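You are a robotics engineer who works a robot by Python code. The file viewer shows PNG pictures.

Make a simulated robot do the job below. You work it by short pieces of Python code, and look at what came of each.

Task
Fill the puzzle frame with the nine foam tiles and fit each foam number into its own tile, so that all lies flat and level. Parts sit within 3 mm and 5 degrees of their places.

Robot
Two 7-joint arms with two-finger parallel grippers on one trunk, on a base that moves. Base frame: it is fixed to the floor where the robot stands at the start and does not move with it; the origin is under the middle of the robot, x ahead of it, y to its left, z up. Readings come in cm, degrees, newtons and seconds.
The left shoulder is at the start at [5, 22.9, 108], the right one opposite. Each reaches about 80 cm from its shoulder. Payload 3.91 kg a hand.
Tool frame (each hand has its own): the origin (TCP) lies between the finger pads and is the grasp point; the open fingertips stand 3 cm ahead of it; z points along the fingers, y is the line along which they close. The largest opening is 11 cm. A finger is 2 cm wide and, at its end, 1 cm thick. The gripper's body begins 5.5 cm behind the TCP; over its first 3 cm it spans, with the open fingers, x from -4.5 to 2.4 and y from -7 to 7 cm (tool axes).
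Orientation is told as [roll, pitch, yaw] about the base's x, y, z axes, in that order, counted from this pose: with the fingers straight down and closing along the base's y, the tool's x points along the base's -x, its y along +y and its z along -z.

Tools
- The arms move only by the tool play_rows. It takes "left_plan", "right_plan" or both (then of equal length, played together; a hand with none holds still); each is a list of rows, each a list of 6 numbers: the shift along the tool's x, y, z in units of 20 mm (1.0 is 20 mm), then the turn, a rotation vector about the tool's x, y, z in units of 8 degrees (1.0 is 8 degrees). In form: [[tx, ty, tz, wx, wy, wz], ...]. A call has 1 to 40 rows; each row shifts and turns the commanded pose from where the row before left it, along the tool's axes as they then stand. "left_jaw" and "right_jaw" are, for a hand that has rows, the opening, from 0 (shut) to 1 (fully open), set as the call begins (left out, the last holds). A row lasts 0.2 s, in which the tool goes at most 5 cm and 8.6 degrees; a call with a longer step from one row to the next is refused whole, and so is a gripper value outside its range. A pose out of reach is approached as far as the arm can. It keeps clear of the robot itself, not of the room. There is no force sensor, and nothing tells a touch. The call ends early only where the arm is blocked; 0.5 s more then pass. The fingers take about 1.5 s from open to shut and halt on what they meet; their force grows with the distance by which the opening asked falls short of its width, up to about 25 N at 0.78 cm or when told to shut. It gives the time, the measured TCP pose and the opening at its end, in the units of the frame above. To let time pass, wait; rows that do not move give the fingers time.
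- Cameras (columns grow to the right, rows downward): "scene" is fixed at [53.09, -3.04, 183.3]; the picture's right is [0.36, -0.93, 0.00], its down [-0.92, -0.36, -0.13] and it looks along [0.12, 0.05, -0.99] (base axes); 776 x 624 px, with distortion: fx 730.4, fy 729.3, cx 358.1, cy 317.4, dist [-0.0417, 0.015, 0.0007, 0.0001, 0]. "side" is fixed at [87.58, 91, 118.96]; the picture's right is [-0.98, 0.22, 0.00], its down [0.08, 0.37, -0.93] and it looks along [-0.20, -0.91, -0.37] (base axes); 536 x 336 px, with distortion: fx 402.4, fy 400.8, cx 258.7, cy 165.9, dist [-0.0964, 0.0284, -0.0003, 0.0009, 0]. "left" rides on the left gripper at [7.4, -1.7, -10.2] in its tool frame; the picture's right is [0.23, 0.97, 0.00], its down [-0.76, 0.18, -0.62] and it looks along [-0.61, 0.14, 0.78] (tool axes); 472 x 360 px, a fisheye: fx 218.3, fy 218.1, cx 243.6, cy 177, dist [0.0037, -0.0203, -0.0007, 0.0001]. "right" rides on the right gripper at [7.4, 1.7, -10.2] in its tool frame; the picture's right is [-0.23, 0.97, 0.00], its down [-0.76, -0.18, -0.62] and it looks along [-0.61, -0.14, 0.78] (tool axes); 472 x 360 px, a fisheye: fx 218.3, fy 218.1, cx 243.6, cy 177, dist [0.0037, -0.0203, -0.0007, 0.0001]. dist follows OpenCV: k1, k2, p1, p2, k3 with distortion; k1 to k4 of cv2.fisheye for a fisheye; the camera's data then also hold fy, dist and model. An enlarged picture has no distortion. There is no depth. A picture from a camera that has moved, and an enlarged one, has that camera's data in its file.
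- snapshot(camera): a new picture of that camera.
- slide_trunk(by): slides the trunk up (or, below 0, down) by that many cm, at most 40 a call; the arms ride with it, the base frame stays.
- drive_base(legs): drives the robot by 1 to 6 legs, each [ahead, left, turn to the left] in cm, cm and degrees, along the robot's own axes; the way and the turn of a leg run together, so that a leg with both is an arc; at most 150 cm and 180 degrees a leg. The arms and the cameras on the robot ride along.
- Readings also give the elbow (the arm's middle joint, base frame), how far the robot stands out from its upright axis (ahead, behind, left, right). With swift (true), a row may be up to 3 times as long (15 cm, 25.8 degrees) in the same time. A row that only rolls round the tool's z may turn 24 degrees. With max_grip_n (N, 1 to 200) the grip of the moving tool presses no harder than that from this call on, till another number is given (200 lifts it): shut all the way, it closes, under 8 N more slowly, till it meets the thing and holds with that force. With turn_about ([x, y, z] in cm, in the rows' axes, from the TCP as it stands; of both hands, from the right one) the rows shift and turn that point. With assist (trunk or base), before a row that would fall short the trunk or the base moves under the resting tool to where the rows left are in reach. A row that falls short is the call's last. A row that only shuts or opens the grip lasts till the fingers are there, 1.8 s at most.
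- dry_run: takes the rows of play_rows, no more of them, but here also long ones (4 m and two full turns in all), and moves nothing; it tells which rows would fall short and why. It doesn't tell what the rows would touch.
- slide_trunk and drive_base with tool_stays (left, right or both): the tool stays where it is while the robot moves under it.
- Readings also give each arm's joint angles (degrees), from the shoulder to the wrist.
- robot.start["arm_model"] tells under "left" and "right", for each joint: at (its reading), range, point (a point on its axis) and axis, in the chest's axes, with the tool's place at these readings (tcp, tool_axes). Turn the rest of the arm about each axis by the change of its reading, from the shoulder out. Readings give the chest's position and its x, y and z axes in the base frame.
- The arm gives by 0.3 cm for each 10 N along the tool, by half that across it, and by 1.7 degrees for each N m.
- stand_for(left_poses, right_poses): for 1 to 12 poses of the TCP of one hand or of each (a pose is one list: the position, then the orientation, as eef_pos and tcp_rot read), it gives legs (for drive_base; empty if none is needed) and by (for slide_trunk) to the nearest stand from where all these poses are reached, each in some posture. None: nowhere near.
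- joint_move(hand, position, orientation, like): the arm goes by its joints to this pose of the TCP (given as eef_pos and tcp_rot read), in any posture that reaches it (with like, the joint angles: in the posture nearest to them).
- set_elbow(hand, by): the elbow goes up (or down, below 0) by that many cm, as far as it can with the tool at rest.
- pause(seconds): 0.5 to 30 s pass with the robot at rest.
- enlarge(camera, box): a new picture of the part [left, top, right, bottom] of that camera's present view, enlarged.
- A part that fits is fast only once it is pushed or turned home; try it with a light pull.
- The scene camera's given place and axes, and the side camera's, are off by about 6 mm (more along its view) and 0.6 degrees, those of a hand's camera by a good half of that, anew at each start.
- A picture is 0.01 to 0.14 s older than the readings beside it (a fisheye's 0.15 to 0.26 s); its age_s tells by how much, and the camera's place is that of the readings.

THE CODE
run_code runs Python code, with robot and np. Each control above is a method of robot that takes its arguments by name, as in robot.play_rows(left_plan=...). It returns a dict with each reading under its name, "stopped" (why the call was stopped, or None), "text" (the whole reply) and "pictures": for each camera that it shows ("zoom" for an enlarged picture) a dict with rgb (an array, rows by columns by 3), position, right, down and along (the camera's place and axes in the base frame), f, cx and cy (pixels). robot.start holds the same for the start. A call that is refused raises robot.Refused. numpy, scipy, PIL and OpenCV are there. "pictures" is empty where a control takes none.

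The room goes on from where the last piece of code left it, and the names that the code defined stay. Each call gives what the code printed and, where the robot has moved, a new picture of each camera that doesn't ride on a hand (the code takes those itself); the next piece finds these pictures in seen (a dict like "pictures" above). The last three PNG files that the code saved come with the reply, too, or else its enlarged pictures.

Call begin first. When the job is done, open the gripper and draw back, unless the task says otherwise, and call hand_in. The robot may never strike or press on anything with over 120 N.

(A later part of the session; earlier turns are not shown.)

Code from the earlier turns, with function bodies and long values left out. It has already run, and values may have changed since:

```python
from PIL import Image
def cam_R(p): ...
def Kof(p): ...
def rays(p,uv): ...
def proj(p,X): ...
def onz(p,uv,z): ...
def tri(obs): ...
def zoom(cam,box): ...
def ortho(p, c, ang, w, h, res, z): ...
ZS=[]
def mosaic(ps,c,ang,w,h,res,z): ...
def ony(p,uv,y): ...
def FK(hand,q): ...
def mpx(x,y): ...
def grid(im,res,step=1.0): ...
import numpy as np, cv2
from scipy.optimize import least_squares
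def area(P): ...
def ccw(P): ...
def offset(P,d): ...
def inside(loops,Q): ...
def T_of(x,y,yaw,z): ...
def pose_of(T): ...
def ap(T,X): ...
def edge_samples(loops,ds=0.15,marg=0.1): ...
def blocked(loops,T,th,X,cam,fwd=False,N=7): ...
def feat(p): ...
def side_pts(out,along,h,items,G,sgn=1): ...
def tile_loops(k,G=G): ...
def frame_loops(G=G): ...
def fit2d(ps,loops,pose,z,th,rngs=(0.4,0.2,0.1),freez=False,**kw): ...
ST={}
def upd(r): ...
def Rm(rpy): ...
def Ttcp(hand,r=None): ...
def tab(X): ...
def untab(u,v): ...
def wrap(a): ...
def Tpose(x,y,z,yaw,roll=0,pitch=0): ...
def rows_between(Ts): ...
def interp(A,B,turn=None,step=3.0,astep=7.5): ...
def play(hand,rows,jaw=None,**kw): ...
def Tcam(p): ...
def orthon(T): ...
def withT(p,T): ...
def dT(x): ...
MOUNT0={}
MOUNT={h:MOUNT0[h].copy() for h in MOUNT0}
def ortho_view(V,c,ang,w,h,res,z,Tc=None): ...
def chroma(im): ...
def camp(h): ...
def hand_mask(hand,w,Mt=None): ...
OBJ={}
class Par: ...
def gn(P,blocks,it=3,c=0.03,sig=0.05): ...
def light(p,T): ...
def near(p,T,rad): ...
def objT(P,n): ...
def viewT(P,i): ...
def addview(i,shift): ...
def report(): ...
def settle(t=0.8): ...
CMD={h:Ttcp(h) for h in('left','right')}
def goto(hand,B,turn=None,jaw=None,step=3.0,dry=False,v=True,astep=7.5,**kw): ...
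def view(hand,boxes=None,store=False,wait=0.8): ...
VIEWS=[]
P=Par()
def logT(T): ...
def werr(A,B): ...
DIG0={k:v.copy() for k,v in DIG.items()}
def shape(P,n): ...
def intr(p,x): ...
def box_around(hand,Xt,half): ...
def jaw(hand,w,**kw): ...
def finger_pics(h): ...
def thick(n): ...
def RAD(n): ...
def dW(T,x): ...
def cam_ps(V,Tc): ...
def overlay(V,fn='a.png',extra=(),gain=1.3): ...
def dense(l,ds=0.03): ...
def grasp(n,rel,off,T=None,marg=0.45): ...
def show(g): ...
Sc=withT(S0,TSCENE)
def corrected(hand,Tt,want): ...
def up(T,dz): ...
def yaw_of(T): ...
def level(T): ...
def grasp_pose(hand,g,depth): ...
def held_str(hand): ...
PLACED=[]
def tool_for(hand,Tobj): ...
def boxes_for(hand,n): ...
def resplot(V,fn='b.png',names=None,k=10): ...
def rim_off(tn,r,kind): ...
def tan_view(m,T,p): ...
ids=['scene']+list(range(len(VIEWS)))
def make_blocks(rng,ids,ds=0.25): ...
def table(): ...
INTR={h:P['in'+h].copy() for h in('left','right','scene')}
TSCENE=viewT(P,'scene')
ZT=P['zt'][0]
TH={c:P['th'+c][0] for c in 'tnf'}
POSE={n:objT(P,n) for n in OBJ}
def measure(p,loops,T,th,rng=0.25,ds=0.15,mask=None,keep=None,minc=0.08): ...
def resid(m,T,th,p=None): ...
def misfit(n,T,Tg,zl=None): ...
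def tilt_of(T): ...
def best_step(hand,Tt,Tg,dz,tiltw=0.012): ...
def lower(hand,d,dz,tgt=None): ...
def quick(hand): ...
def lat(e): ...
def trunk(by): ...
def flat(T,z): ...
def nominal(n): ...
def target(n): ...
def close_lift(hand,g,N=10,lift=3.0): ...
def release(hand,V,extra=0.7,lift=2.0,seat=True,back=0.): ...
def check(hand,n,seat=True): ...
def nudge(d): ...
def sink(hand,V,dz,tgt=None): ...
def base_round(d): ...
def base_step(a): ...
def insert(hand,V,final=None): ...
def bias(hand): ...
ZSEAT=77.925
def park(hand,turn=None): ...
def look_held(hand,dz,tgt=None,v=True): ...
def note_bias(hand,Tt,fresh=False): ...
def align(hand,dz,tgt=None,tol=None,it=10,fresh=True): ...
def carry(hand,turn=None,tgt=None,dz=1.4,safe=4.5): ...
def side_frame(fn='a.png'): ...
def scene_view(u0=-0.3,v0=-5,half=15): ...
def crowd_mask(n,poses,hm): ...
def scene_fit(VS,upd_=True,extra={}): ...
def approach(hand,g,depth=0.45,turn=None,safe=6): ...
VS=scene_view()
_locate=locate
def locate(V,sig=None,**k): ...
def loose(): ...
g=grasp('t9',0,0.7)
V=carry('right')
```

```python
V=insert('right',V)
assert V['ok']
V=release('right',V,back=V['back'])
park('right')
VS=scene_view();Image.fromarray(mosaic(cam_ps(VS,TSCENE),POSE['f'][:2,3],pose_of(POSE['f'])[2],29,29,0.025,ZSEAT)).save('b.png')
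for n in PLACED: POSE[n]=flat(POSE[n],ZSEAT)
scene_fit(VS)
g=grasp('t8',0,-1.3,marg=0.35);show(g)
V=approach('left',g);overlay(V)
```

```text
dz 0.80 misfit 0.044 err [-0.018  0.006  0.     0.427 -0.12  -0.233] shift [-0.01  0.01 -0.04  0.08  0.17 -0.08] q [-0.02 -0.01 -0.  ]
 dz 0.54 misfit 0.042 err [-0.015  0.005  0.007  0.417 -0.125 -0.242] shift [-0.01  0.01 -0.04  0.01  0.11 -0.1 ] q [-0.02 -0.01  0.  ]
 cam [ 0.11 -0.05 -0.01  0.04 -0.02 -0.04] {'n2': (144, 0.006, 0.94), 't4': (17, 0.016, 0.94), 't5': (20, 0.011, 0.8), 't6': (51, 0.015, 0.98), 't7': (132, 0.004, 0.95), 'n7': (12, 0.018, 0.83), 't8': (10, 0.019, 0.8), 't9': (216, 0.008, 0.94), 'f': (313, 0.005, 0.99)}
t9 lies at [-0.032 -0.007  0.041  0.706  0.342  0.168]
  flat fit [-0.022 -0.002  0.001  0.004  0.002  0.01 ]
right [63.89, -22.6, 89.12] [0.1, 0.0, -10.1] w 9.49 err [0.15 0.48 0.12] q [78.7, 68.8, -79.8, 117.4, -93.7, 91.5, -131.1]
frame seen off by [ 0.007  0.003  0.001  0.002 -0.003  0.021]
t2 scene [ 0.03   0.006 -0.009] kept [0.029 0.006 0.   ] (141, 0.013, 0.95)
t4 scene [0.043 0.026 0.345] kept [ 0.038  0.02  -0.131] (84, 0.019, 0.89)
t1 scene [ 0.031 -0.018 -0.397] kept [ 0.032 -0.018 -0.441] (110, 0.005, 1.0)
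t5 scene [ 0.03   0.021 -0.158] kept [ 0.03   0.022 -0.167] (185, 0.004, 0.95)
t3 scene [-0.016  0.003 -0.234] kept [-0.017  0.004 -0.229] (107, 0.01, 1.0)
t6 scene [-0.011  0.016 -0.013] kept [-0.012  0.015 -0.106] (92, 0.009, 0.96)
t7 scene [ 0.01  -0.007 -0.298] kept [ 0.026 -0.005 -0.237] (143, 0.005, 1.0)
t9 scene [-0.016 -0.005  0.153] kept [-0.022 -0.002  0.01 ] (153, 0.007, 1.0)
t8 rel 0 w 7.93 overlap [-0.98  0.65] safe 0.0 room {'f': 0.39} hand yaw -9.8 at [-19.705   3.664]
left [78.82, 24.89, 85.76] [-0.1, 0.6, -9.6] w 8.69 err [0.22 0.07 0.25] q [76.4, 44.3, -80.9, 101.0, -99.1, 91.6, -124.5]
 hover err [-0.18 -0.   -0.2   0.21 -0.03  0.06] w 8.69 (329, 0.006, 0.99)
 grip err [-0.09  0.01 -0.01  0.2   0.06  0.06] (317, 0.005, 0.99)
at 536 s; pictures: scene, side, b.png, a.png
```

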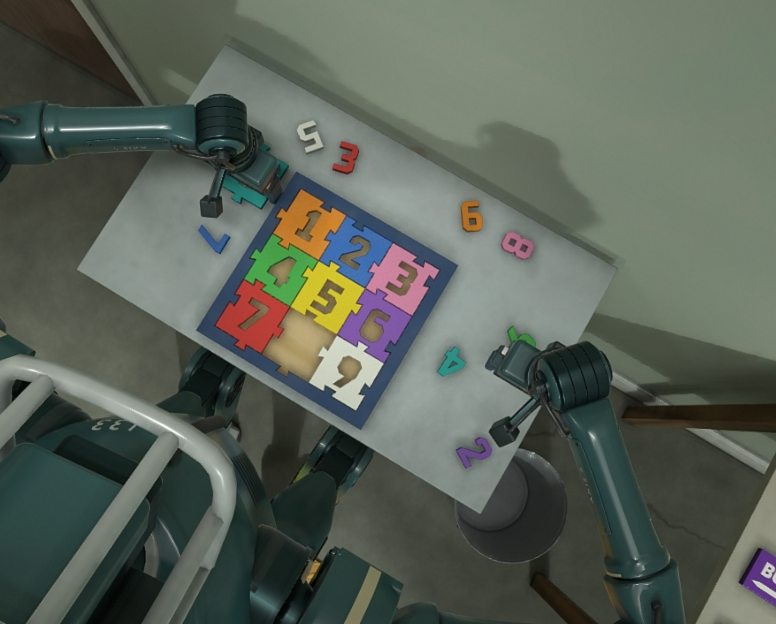

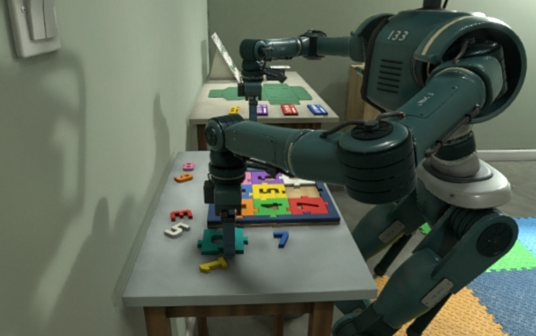

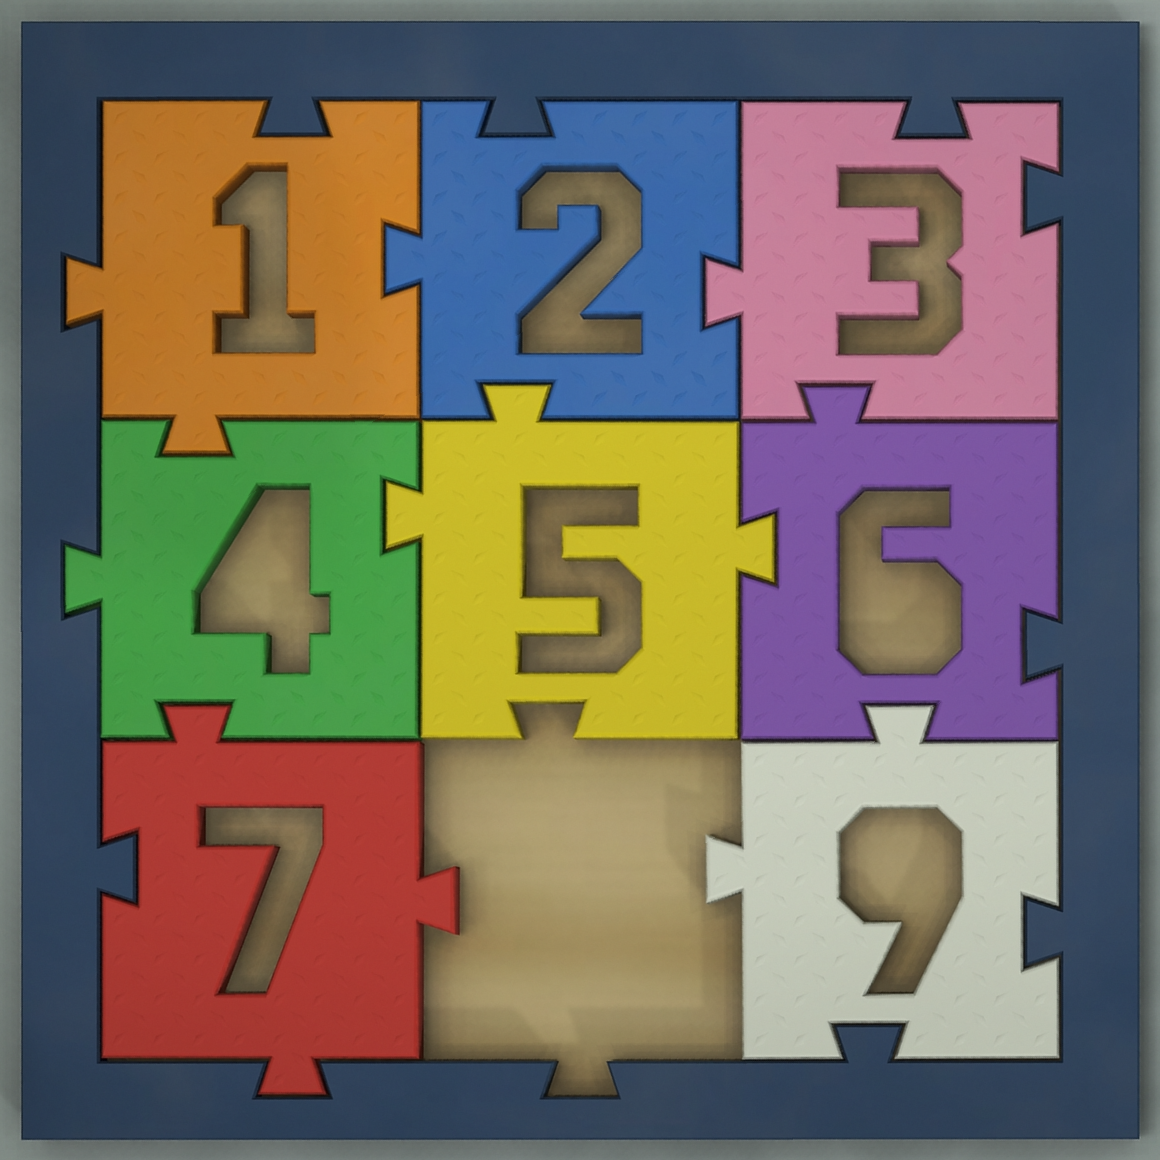

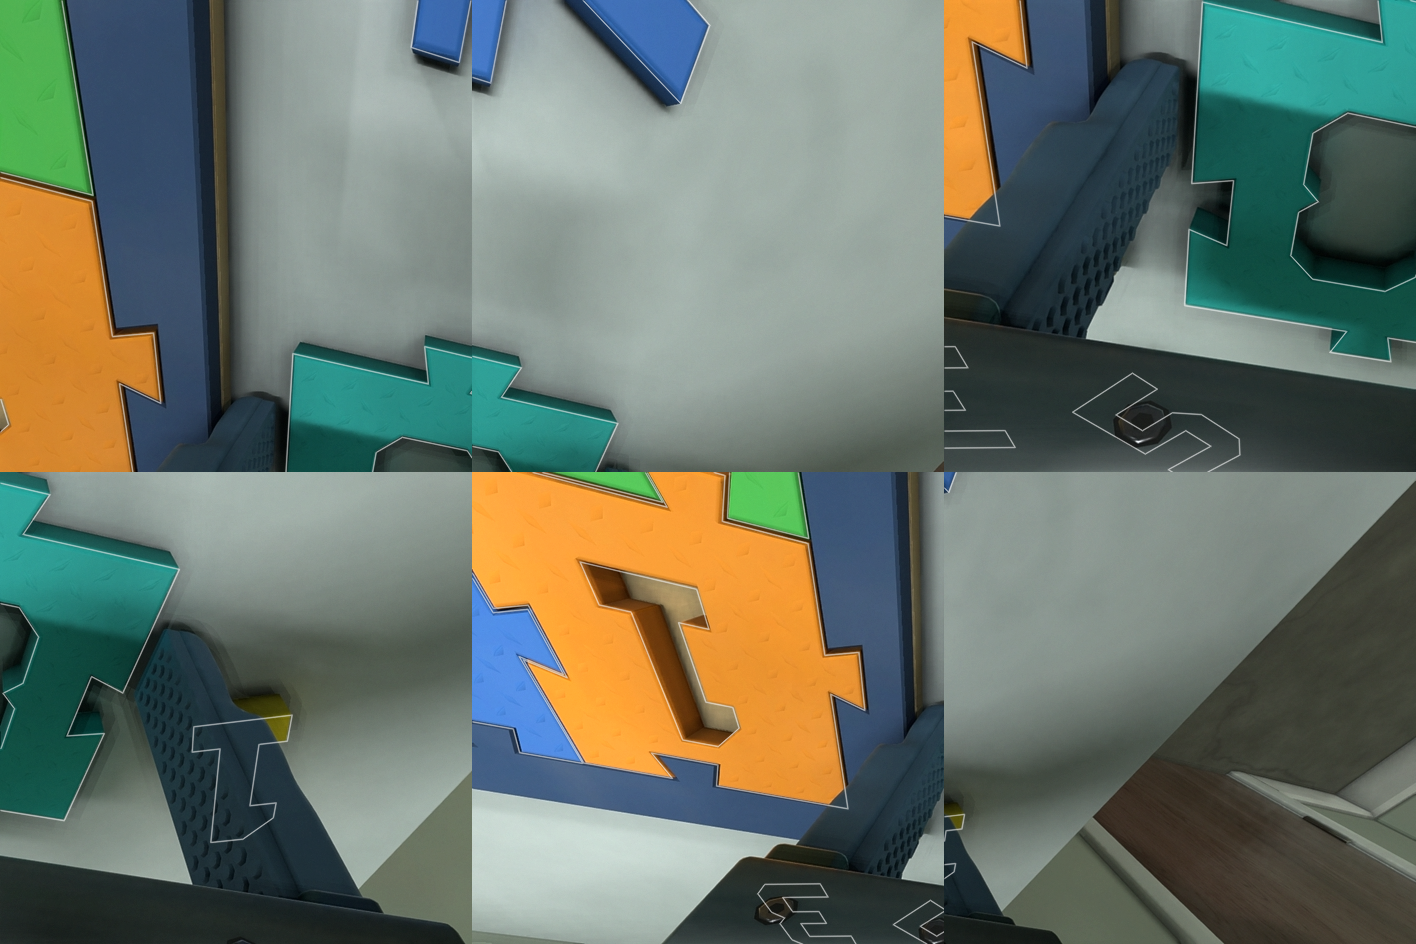

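```python
POSE['t4']=dW(nominal('t4'),np.array([0.038,0.02,0,0,0,-0.15]))
V=close_lift('left',g)
V=carry('left');overlay(V,'b.png')
if V['m']<0.05:
    V=insert('left',V)
    if V['ok']: V=release('left',V,back=V['back']);overlay(V)
```

```text
closed 7.89 7.88 expected 7.93
  t8 in hand at [-1.396 -0.01   2.49 ] tilt [0.02 0.15] (273, 0.005, 1.0)
  t8 in hand at [-1.388 -0.01   2.486] tilt [-0.    0.33] w 7.88 (271, 0.008, 1.0)
left [57.05, 8.74, 85.39] [-0.1, 0.3, -9.7] w 7.88 err [0.11 0.17 0.48] q [72.7, 15.1, -86.8, 122.7, -104.6, 97.7, -74.1]
 cam [-0.08  0.06 -0.12  0.11 -0.1   0.04] {'t4': (11, 0.013, 0.82), 'n4': (66, 0.012, 0.97), 't5': (20, 0.017, 0.7), 't7': (24, 0.009, 1.0), 'n7': (154, 0.014, 0.98), 't9': (112, 0.013, 0.6), 'n9': (6, 0.01, 1.0), 'f': (464, 0.005, 1.0), 't8': (273, 0.01, 0.92)}
 dz 1.40 misfit 0.144 err [-0.116  0.084  0.205 -0.101 -0.026 -0.023] shift [ 0.03  0.01 -0.03 -0.08  0.07 -0.04] q [-0.12  0.09  0.1 ]
   arm [ 0.2 -0.3 -0.2  0.   0.   0. ]
 dz 1.40 misfit 0.240 err [ 0.162 -0.171  0.045 -0.098 -0.043 -0.022] shift [ 0.03  0.   -0.03 -0.12  0.08 -0.04] q [-0.02 -0.05  0.04]
   arm [-0.1  0.   0.   0.   0.   0. ]
 dz 1.40 misfit 0.240 err [ 0.165 -0.169  0.147 -0.099 -0.036 -0.02 ] shift [ 0.03  0.   -0.03 -0.1   0.11 -0.04] q [0.1  0.04 0.1 ]
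   arm [-0.1  0.2 -0.1  0.   0.   0. ]
 dz 1.40 misfit 0.024 err [-0.002 -0.021  0.042 -0.093 -0.062 -0.009] shift [ 0.03  0.01 -0.03 -0.1   0.09 -0.03] q [-0.   -0.   -0.01]
 dz 0.80 misfit 0.030 err [ 0.003 -0.028 -0.009 -0.079 -0.042 -0.008] shift [-0.    0.01 -0.01 -0.32  0.17 -0.12] q [ 0.   -0.01 -0.02]
 dz 0.56 misfit 0.027 err [ 0.004 -0.023  0.028 -0.097 -0.027 -0.019] shift [-0.    0.   -0.02 -0.35  0.2  -0.14] q [ 0.   -0.    0.01]
 cam [-0.11  0.05  0.01  0.01 -0.07 -0.07] {'t4': (31, 0.026, 0.55), 'n4': (82, 0.013, 0.91), 't5': (35, 0.009, 1.0), 't6': (6, 0.01, 0.67), 't7': (32, 0.008, 1.0), 'n7': (158, 0.01, 0.97), 't8': (93, 0.004, 1.0), 't9': (113, 0.007, 0.58), 'n9': (21, 0.007, 1.0), 'f': (470, 0.006, 1.0)}
t8 lies at [ 0.103 -0.006 -0.198 -0.03  -0.54   0.161]
at 555 s; pictures: scene, side, b.png, a.png
```

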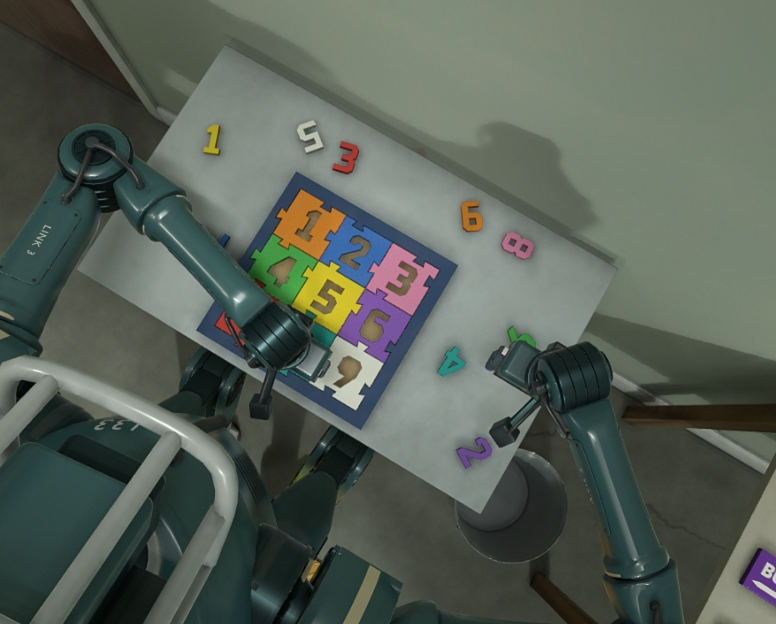

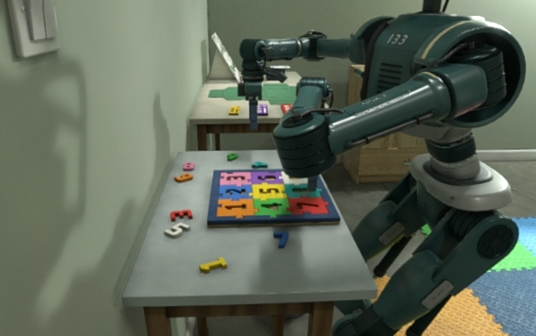

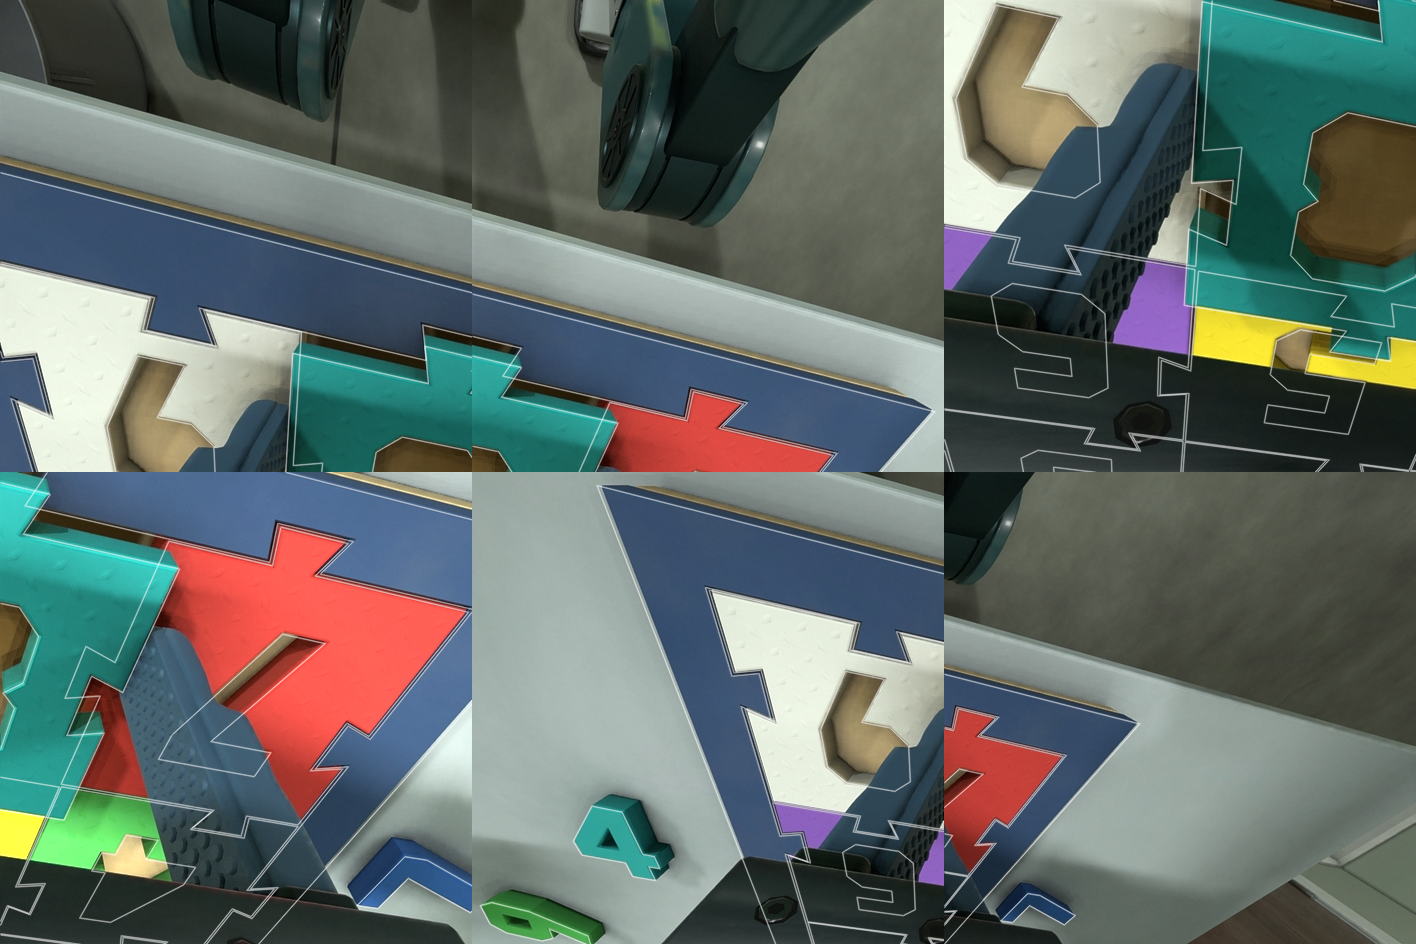

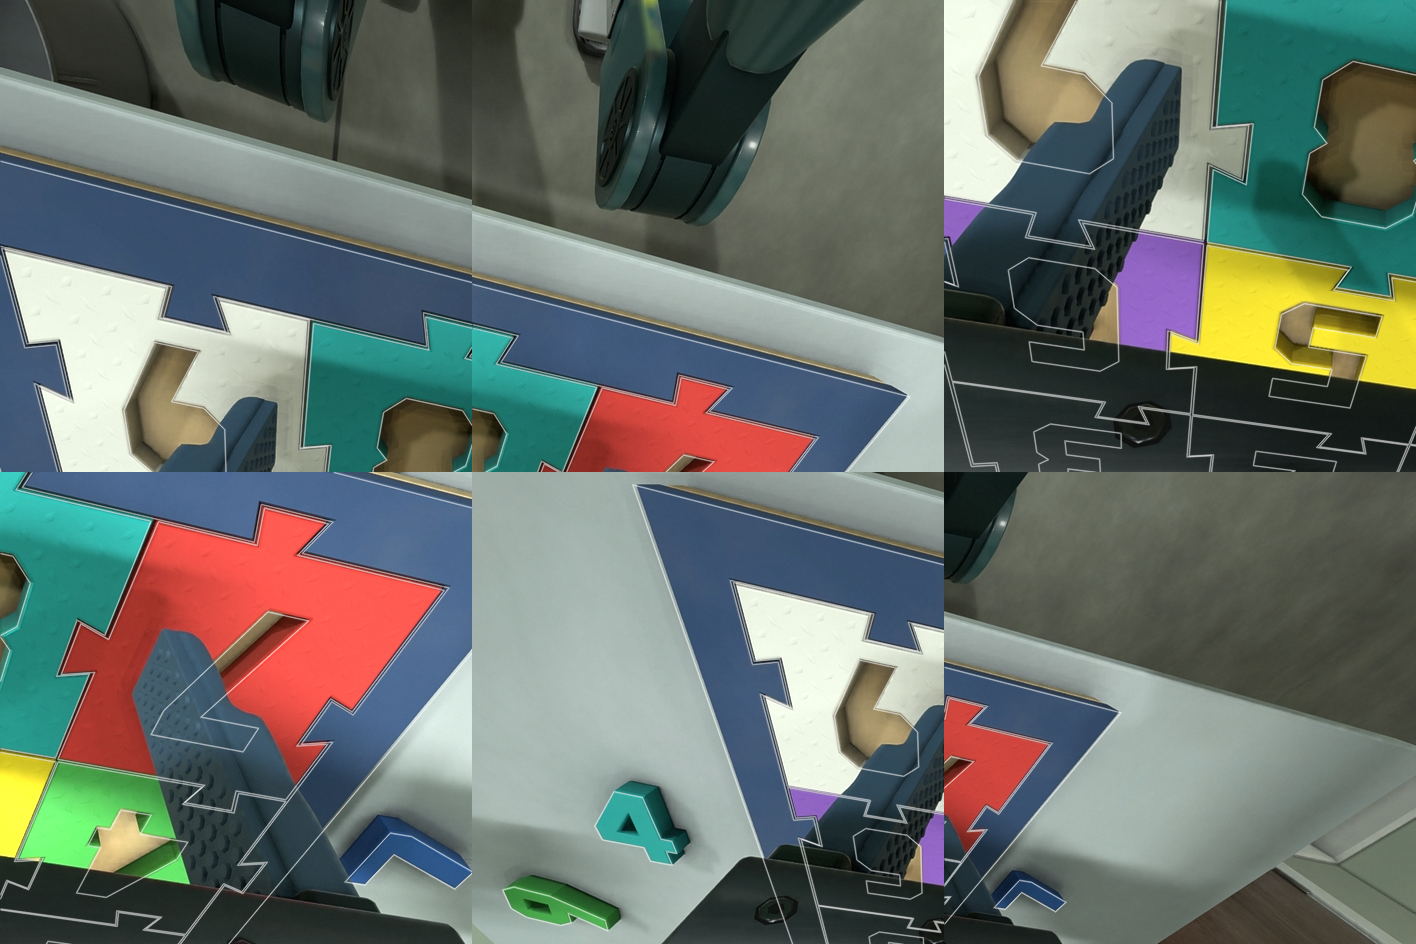

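```python
POSE['t8']=nominal('t8')
goto('left',up(CMD['left'],4),v=False);goto('left',Tpose(*untab(-31,-14),98,-9.6))
VS=scene_view();side_frame()
def resid_l(m,T,th,loops):
    S=m['S'];xy=np.zeros((len(S),2));nn=np.zeros((len(S),2))
    for li,Pp in enumerate(loops):
        k=S[:,4]==li;i=S[k,5].astype(int);xy[k]=Pp[i]+(Pp[(i+1)%len(Pp)]-Pp[i])*S[k,6:7]
    X=ap(T,np.c_[xy+S[:,2:4]*m['d'][:,None],-th*m['bot']]);return np.sum((proj(m['p'],X)-m['uv'])*m['n'],1)/m['sc']
CAL=[]
for i in ids:
    h='scene' if i=='scene' else VIEWS[i]['hand'];Tc=viewT(P,i)
    poses={n:objT(P,n) for n in OBJ};late=i!='scene' and 'occ' in VIEWS[i]
    if late: del poses['t2'];poses.update(VIEWS[i]['occ'])
    CAL.append((i,[intr(withT(p,Tc),P['in'+h]) for p in (ZS if i=='scene' else VIEWS[i]['ps'])],None if i=='scene' else hand_mask(h,VIEWS[i]['w']),poses,late))
HOFFS={};ims=[]
for k in range(1,10):
    n='n%d'%k;t='t%d'%k;D=OBJ[n]['loops'][0].copy();x=np.r_[np.zeros(D.size),P['G'][-1],P['ho%d'%k],0,0]
    def shp(x):
        Dk=D+x[:D.size].reshape(-1,2);return [Dk],[OBJ[t]['loops'][0],ap(dT([x[-4],x[-3],0,0,0,x[-2]]),np.c_[offset(Dk,x[-5]),np.zeros(len(Dk))])[::-1,:2].copy()]
    for rng in(0.14,0.09):
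        Ln,Lt=shp(x);mn=[];mt=[]
        for i,ps,hm,poses,late in CAL:
            for p in ps:
                for nm,LL,out,keep in((n,Ln,mn,None),(t,Lt,mt,lambda S:S[:,4]==1)):
                    if late and nm=='t2' or not near(p,poses[nm],3): continue
                    m=measure(p,LL,poses[nm],thick(nm),rng,ds=0.12,mask=crowd_mask(nm,poses,hm),keep=keep)
                    if m and len(m['S'])>3: out.append((m,poses[nm]))
        def f(x):
            Ln,Lt=shp(x);return np.concatenate([resid_l(m,T,TH['n'],Ln) for m,T in mn]+[resid_l(m,T,TH['t'],Lt) for m,T in mt]+[x[:D.size]*0.5,[x[-1],x[-2]*0.5]])
        o=least_squares(f,x,loss='cauchy',f_scale=0.015,max_nfev=12);x=o.x
    Ln,Lt=shp(x);OBJ[n]['loops']=Ln;OBJ[t]['loops']=Lt;HOFFS[k]=x[-4:-1].copy()
    print(k,'max dv',abs(x[:D.size]).max().round(3),'clear,off,rot',x[-5:-1].round(3),'mad',np.median(abs(o.fun)).round(4),len(o.fun))
```

```text
left [63.03, 39.2, 98.35] [-0.4, 0.3, -9.7] w 8.59 err [-0.04  0.3   0.35] q [80.9, 83.5, -61.2, 136.7, -75.6, 104.0, -125.6]
1 max dv 0.031 clear,off,rot [ 0.041  0.104  0.009 -0.168] mad 0.0086 2338
2 max dv 0.089 clear,off,rot [ 0.045 -0.007  0.004 -0.002] mad 0.0072 1553
3 max dv 0.028 clear,off,rot [ 0.042 -0.007  0.008  0.098] mad 0.0081 1612
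4 max dv 0.061 clear,off,rot [0.058 0.029 0.003 0.17 ] mad 0.0073 2325
5 max dv 0.106 clear,off,rot [ 0.021 -0.008 -0.015  0.16 ] mad 0.013 2611
6 max dv 0.034 clear,off,rot [ 0.053  0.01   0.004 -0.007] mad 0.0058 941
7 max dv 0.033 clear,off,rot [ 0.056 -0.024  0.001 -0.597] mad 0.0046 2154
8 max dv 0.028 clear,off,rot [0.039 0.003 0.006 0.014] mad 0.007 1988
9 max dv 0.039 clear,off,rot [ 0.056 -0.005  0.019 -0.009] mad 0.0072 1383
at 559 s; pictures: scene, side, a.png
```

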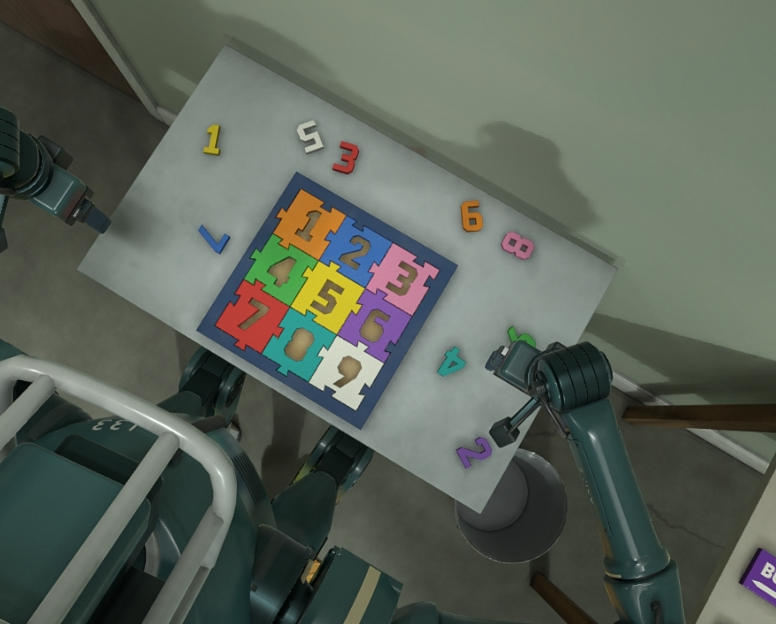

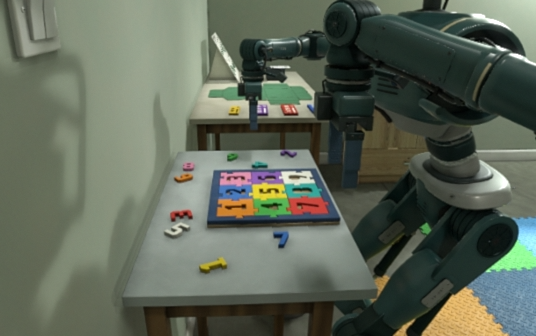

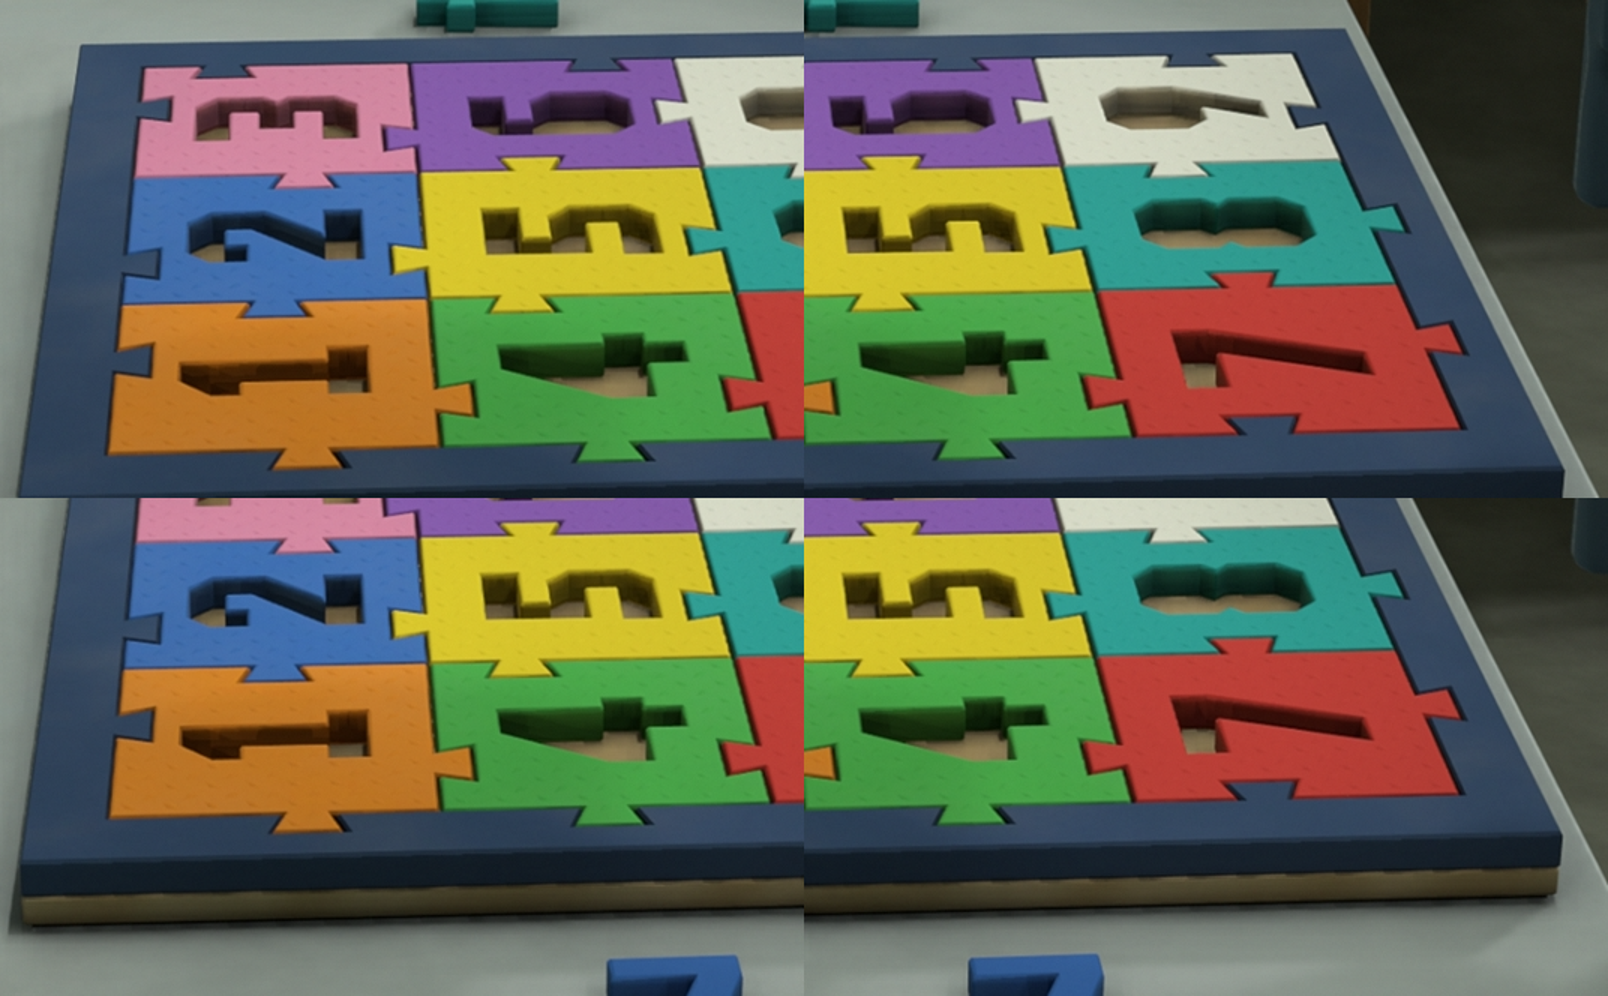

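```python
k=5;n='n5';t='t5';D=DIG0[5].copy();x=np.zeros(D.size)
def shp(x): Dk=D+x.reshape(-1,2);return [Dk],[OBJ[t]['loops'][0],offset(Dk,0.042)[::-1].copy()]
for rng in(0.14,0.09):
    Ln,Lt=shp(x);mt=[]
    for i,ps,hm,poses,late in CAL:
        for p in ps:
            if not near(p,poses[t],3): continue
            m=measure(p,Lt,poses[t],thick(t),rng,ds=0.12,mask=crowd_mask(t,poses,hm),keep=lambda S:S[:,4]==1)
            if m and len(m['S'])>3: mt.append((m,poses[t]))
    o=least_squares(lambda x:np.concatenate([resid_l(m,T,TH['t'],shp(x)[1]) for m,T in mt]+[x*1.0]),x,loss='cauchy',f_scale=0.015,max_nfev=12);x=o.x
print(np.median(abs(o.fun)),x.reshape(-1,2).round(2).tolist())
OBJ[n]['loops'],OBJ[t]['loops']=shp(x);HOFFS[5]=np.zeros(3)
def target(n):
    k=int(n[1]);assert n[0]=='n'
    return flat(POSE['t%d'%k]@dT(np.r_[HOFFS[k][:2],0,0,0,HOFFS[k][2]]),ZSEAT)
for n in PLACED: POSE[n]=flat(POSE[n],ZSEAT)
scene_fit(VS)
ZSc=[intr(withT(p,TSCENE),INTR['scene']) for p in ZS];VSc=cam_ps(VS,TSCENE)
def crop(ps,T,loops,z,res=0.0125):
    c=pose_of(T);im=mosaic(ps,c[:2],c[2],4,5.6,res,z);H,W=im.shape[:2];ov=im.copy()
    for l in loops: cv2.polylines(ov,[np.int32(np.c_[(W-1)/2+l[:,0]/res,(H-1)/2-l[:,1]/res]*16)],True,(255,0,0) if im[...,0].mean()<im[...,1].mean()+10 else (0,255,255),1,cv2.LINE_AA,4)
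    return cv2.addWeighted(ov,.7,im,.3,0)
ims=[crop(ZSc,POSE['n%d'%k],OBJ['n%d'%k]['loops'],ZT-0.08) for k in range(1,10)];ims.append(ims[0]*0)
Image.fromarray(np.vstack([np.hstack(ims[:5]),np.hstack(ims[5:])])).save('a.png')
ims=[crop(VSc,target('n%d'%k),OBJ['n%d'%k]['loops'],ZSEAT-0.08) for k in range(1,10)];ims.append(ims[0]*0)
Image.fromarray(np.vstack([np.hstack(ims[:5]),np.hstack(ims[5:])])).save('b.png')
for k in range(1,10):
    n='n%d'%k;print(n,'yaw %.0f'%pose_of(POSE[n])[2],'at',tab(POSE[n][:3,3])[0,:2].round(1),'turn %.0f'%wrap(-9.8-pose_of(POSE[n])[2]))
```

```text
0.012590506694593377 [[-0.0, 0.0], [-0.01, 0.01], [-0.02, -0.01], [0.01, -0.03], [0.01, -0.0], [0.04, 0.02], [0.01, -0.02], [0.0, 0.06], [0.01, 0.06], [-0.01, 0.07], [-0.01, 0.01], [0.01, 0.02], [0.01, -0.0], [0.0, -0.03]]
frame seen off by [ 0.007  0.003  0.001  0.002 -0.003  0.021]
t2 scene [ 0.031  0.008 -0.062] kept [ 0.03   0.006 -0.009] (141, 0.011, 1.0)
t4 scene [0.034 0.017 0.023] kept [ 0.038  0.02  -0.15 ] (85, 0.006, 1.0)
t1 scene [ 0.03  -0.017 -0.193] kept [ 0.031 -0.018 -0.397] (110, 0.004, 1.0)
t5 scene [ 0.035  0.021 -0.321] kept [ 0.03   0.021 -0.158] (118, 0.009, 0.99)
t3 scene [-0.015 -0.001 -0.19 ] kept [-0.016  0.003 -0.234] (106, 0.014, 0.99)
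t6 scene [-0.012  0.016  0.009] kept [-0.011  0.016 -0.013] (94, 0.004, 1.0)
t7 scene [ 0.008 -0.004 -0.201] kept [ 0.01  -0.007 -0.298] (83, 0.007, 1.0)
t9 scene [-0.032  0.006 -0.257] kept [-0.016 -0.005  0.153] (71, 0.005, 1.0)
t8 scene [ 0.009 -0.007  0.023] kept [0. 0. 0.] (134, 0.004, 1.0)
n1 yaw 12 at [-27.8   6.6] turn -22
n2 yaw -41 at [ 29.7 -13.9] turn 31
n3 yaw 4 at [-8.8 14.4] turn -14
n4 yaw 166 at [20.5 -4.5] turn -176
n5 yaw -138 at [-15.3  14.4] turn 128
n6 yaw 25 at [12.  16.2] turn -35
n7 yaw -100 at [-19.8  -6.5] turn 90
n8 yaw -97 at [20.2 15.8] turn 87
n9 yaw -116 at [27.4  3.5] turn 106
at 559 s; pictures: a.png, b.png
```

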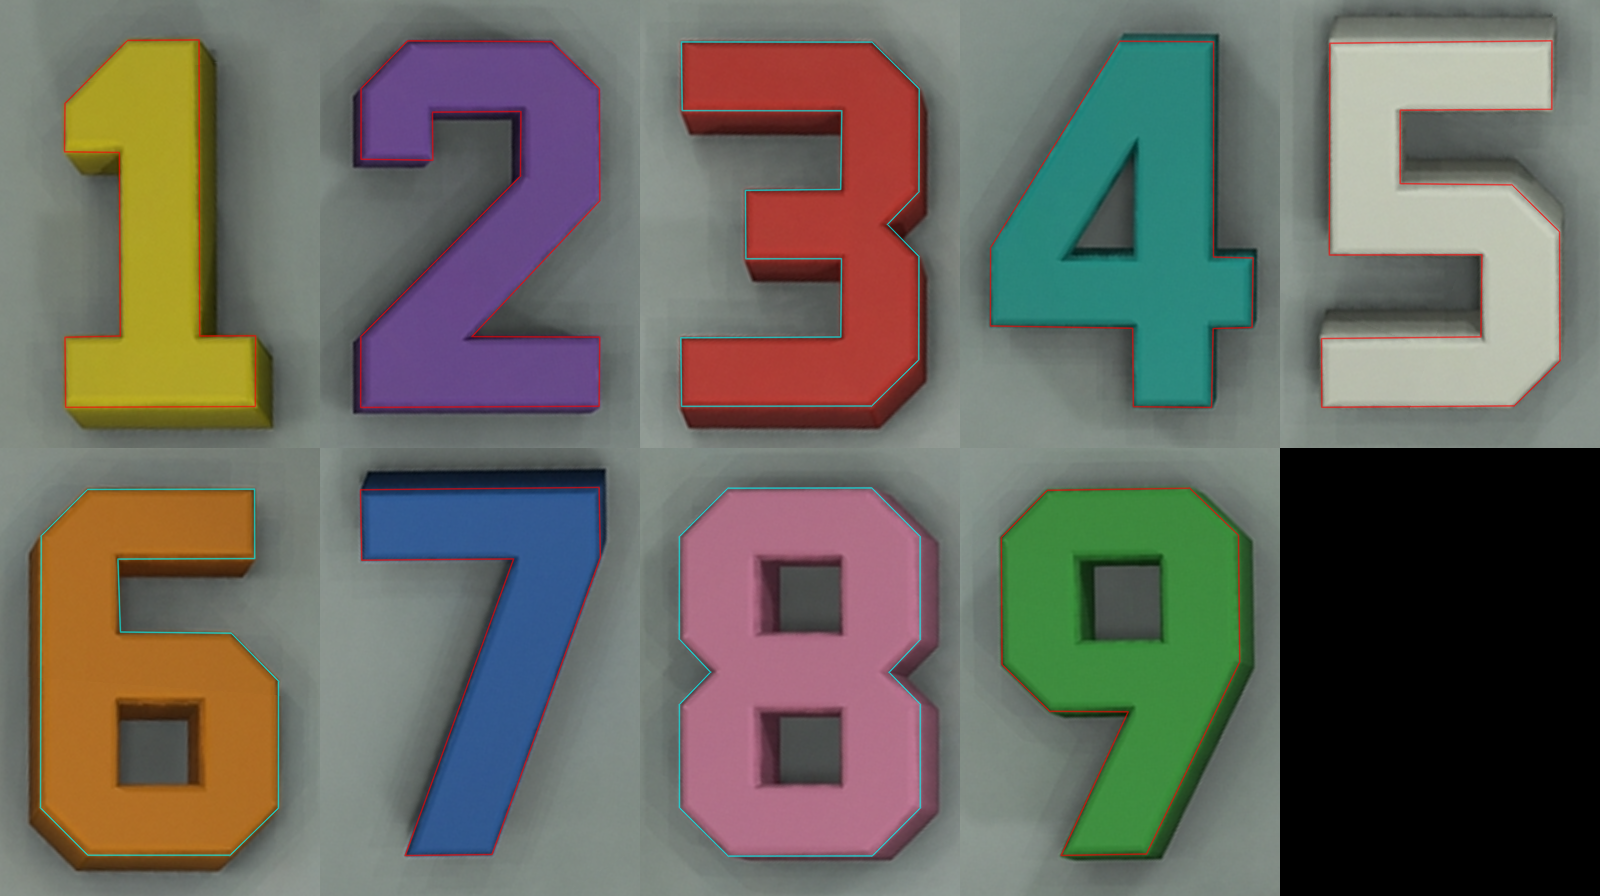

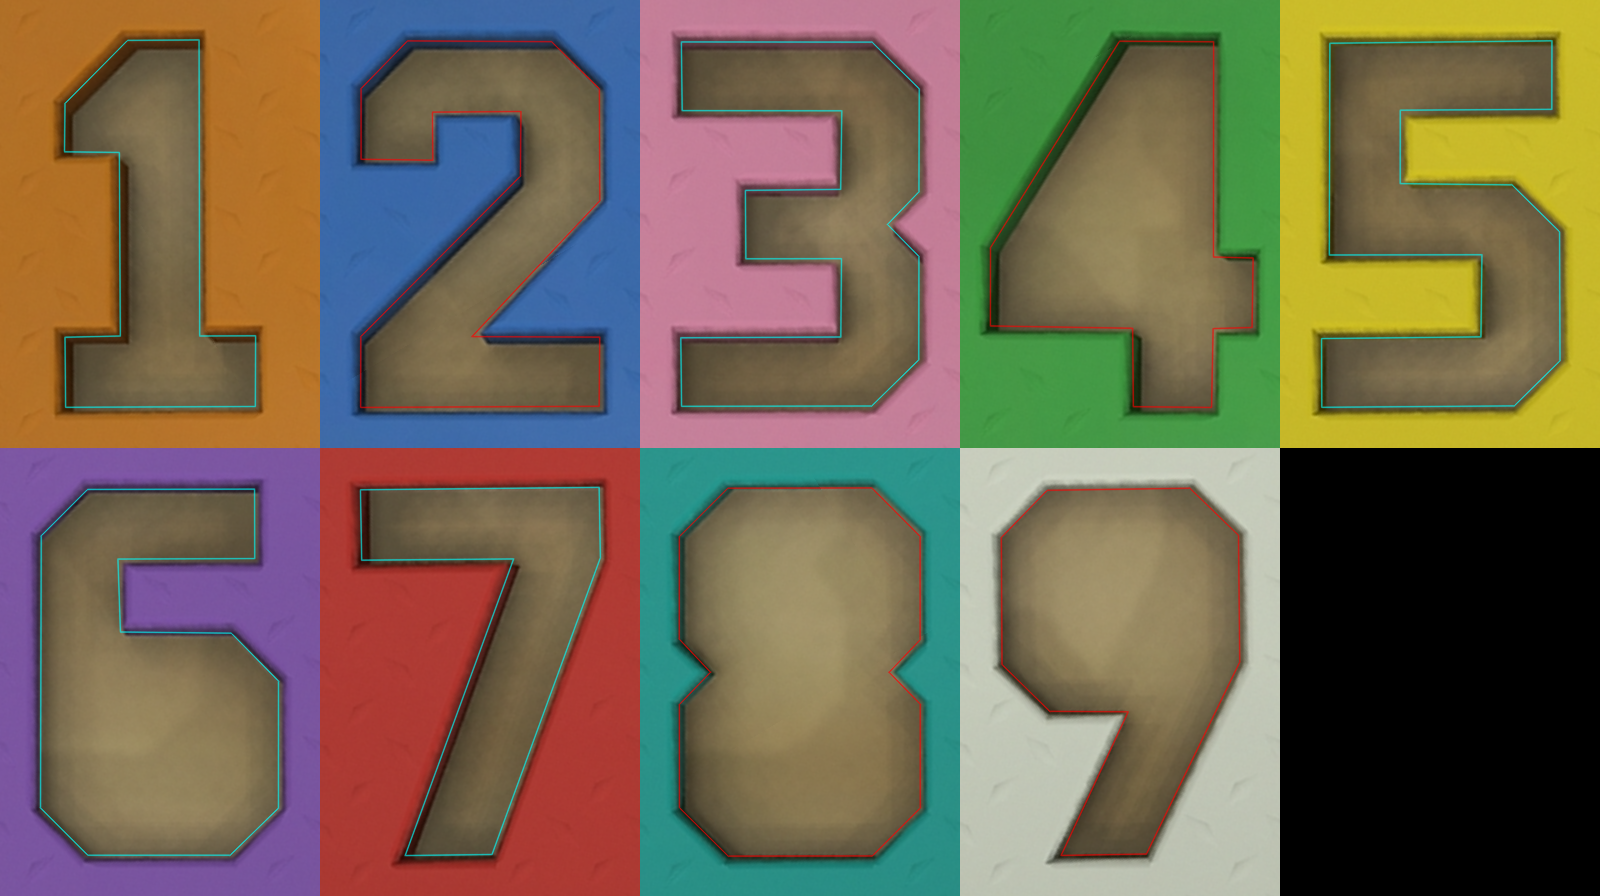

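```python
jaw('right',4.0)
goto('right',Tpose(*untab(31,4),86,-9.6));settle()
pw=zoom('right',[60,110,180,210]);Image.fromarray(pw['rgb']).resize((pw['rgb'].shape[1]*2,pw['rgb'].shape[0]*2),Image.BICUBIC).save('a.png')
pw=intr(withT(pw,orthon(Tcam(pw))@np.linalg.inv(MOUNT0['right'])@MOUNT['right']),INTR['right'])
c=proj(Sc,np.array(ST['right_eef_pos'])+[0,0,8])[0];ph=zoom('scene',[c[0]-80,c[1]-65,c[0]+80,c[1]+65]);ph=intr(withT(ph,TSCENE),INTR['scene'])
im=grid(mosaic([ph],ST['right_eef_pos'],-9.6,20,22,0.025,ST['right_eef_pos'][2]+8.5),0.025,2.0);Image.fromarray(im).save('b.png')
ps_=zoom('scene',[560,320,689,424]);Image.fromarray(ps_['rgb']).save('c.png');ps_=intr(withT(ps_,TSCENE),INTR['scene'])
```

```text
right [70.49, -24.93, 86.02] [0.0, 0.0, -10.1] w 4.01 err [0.02 0.3  0.02] q [77.0, 59.9, -80.8, 100.0, -96.7, 89.1, -139.6]
at 564 s; pictures: scene, side, a.png, b.png, c.png
```

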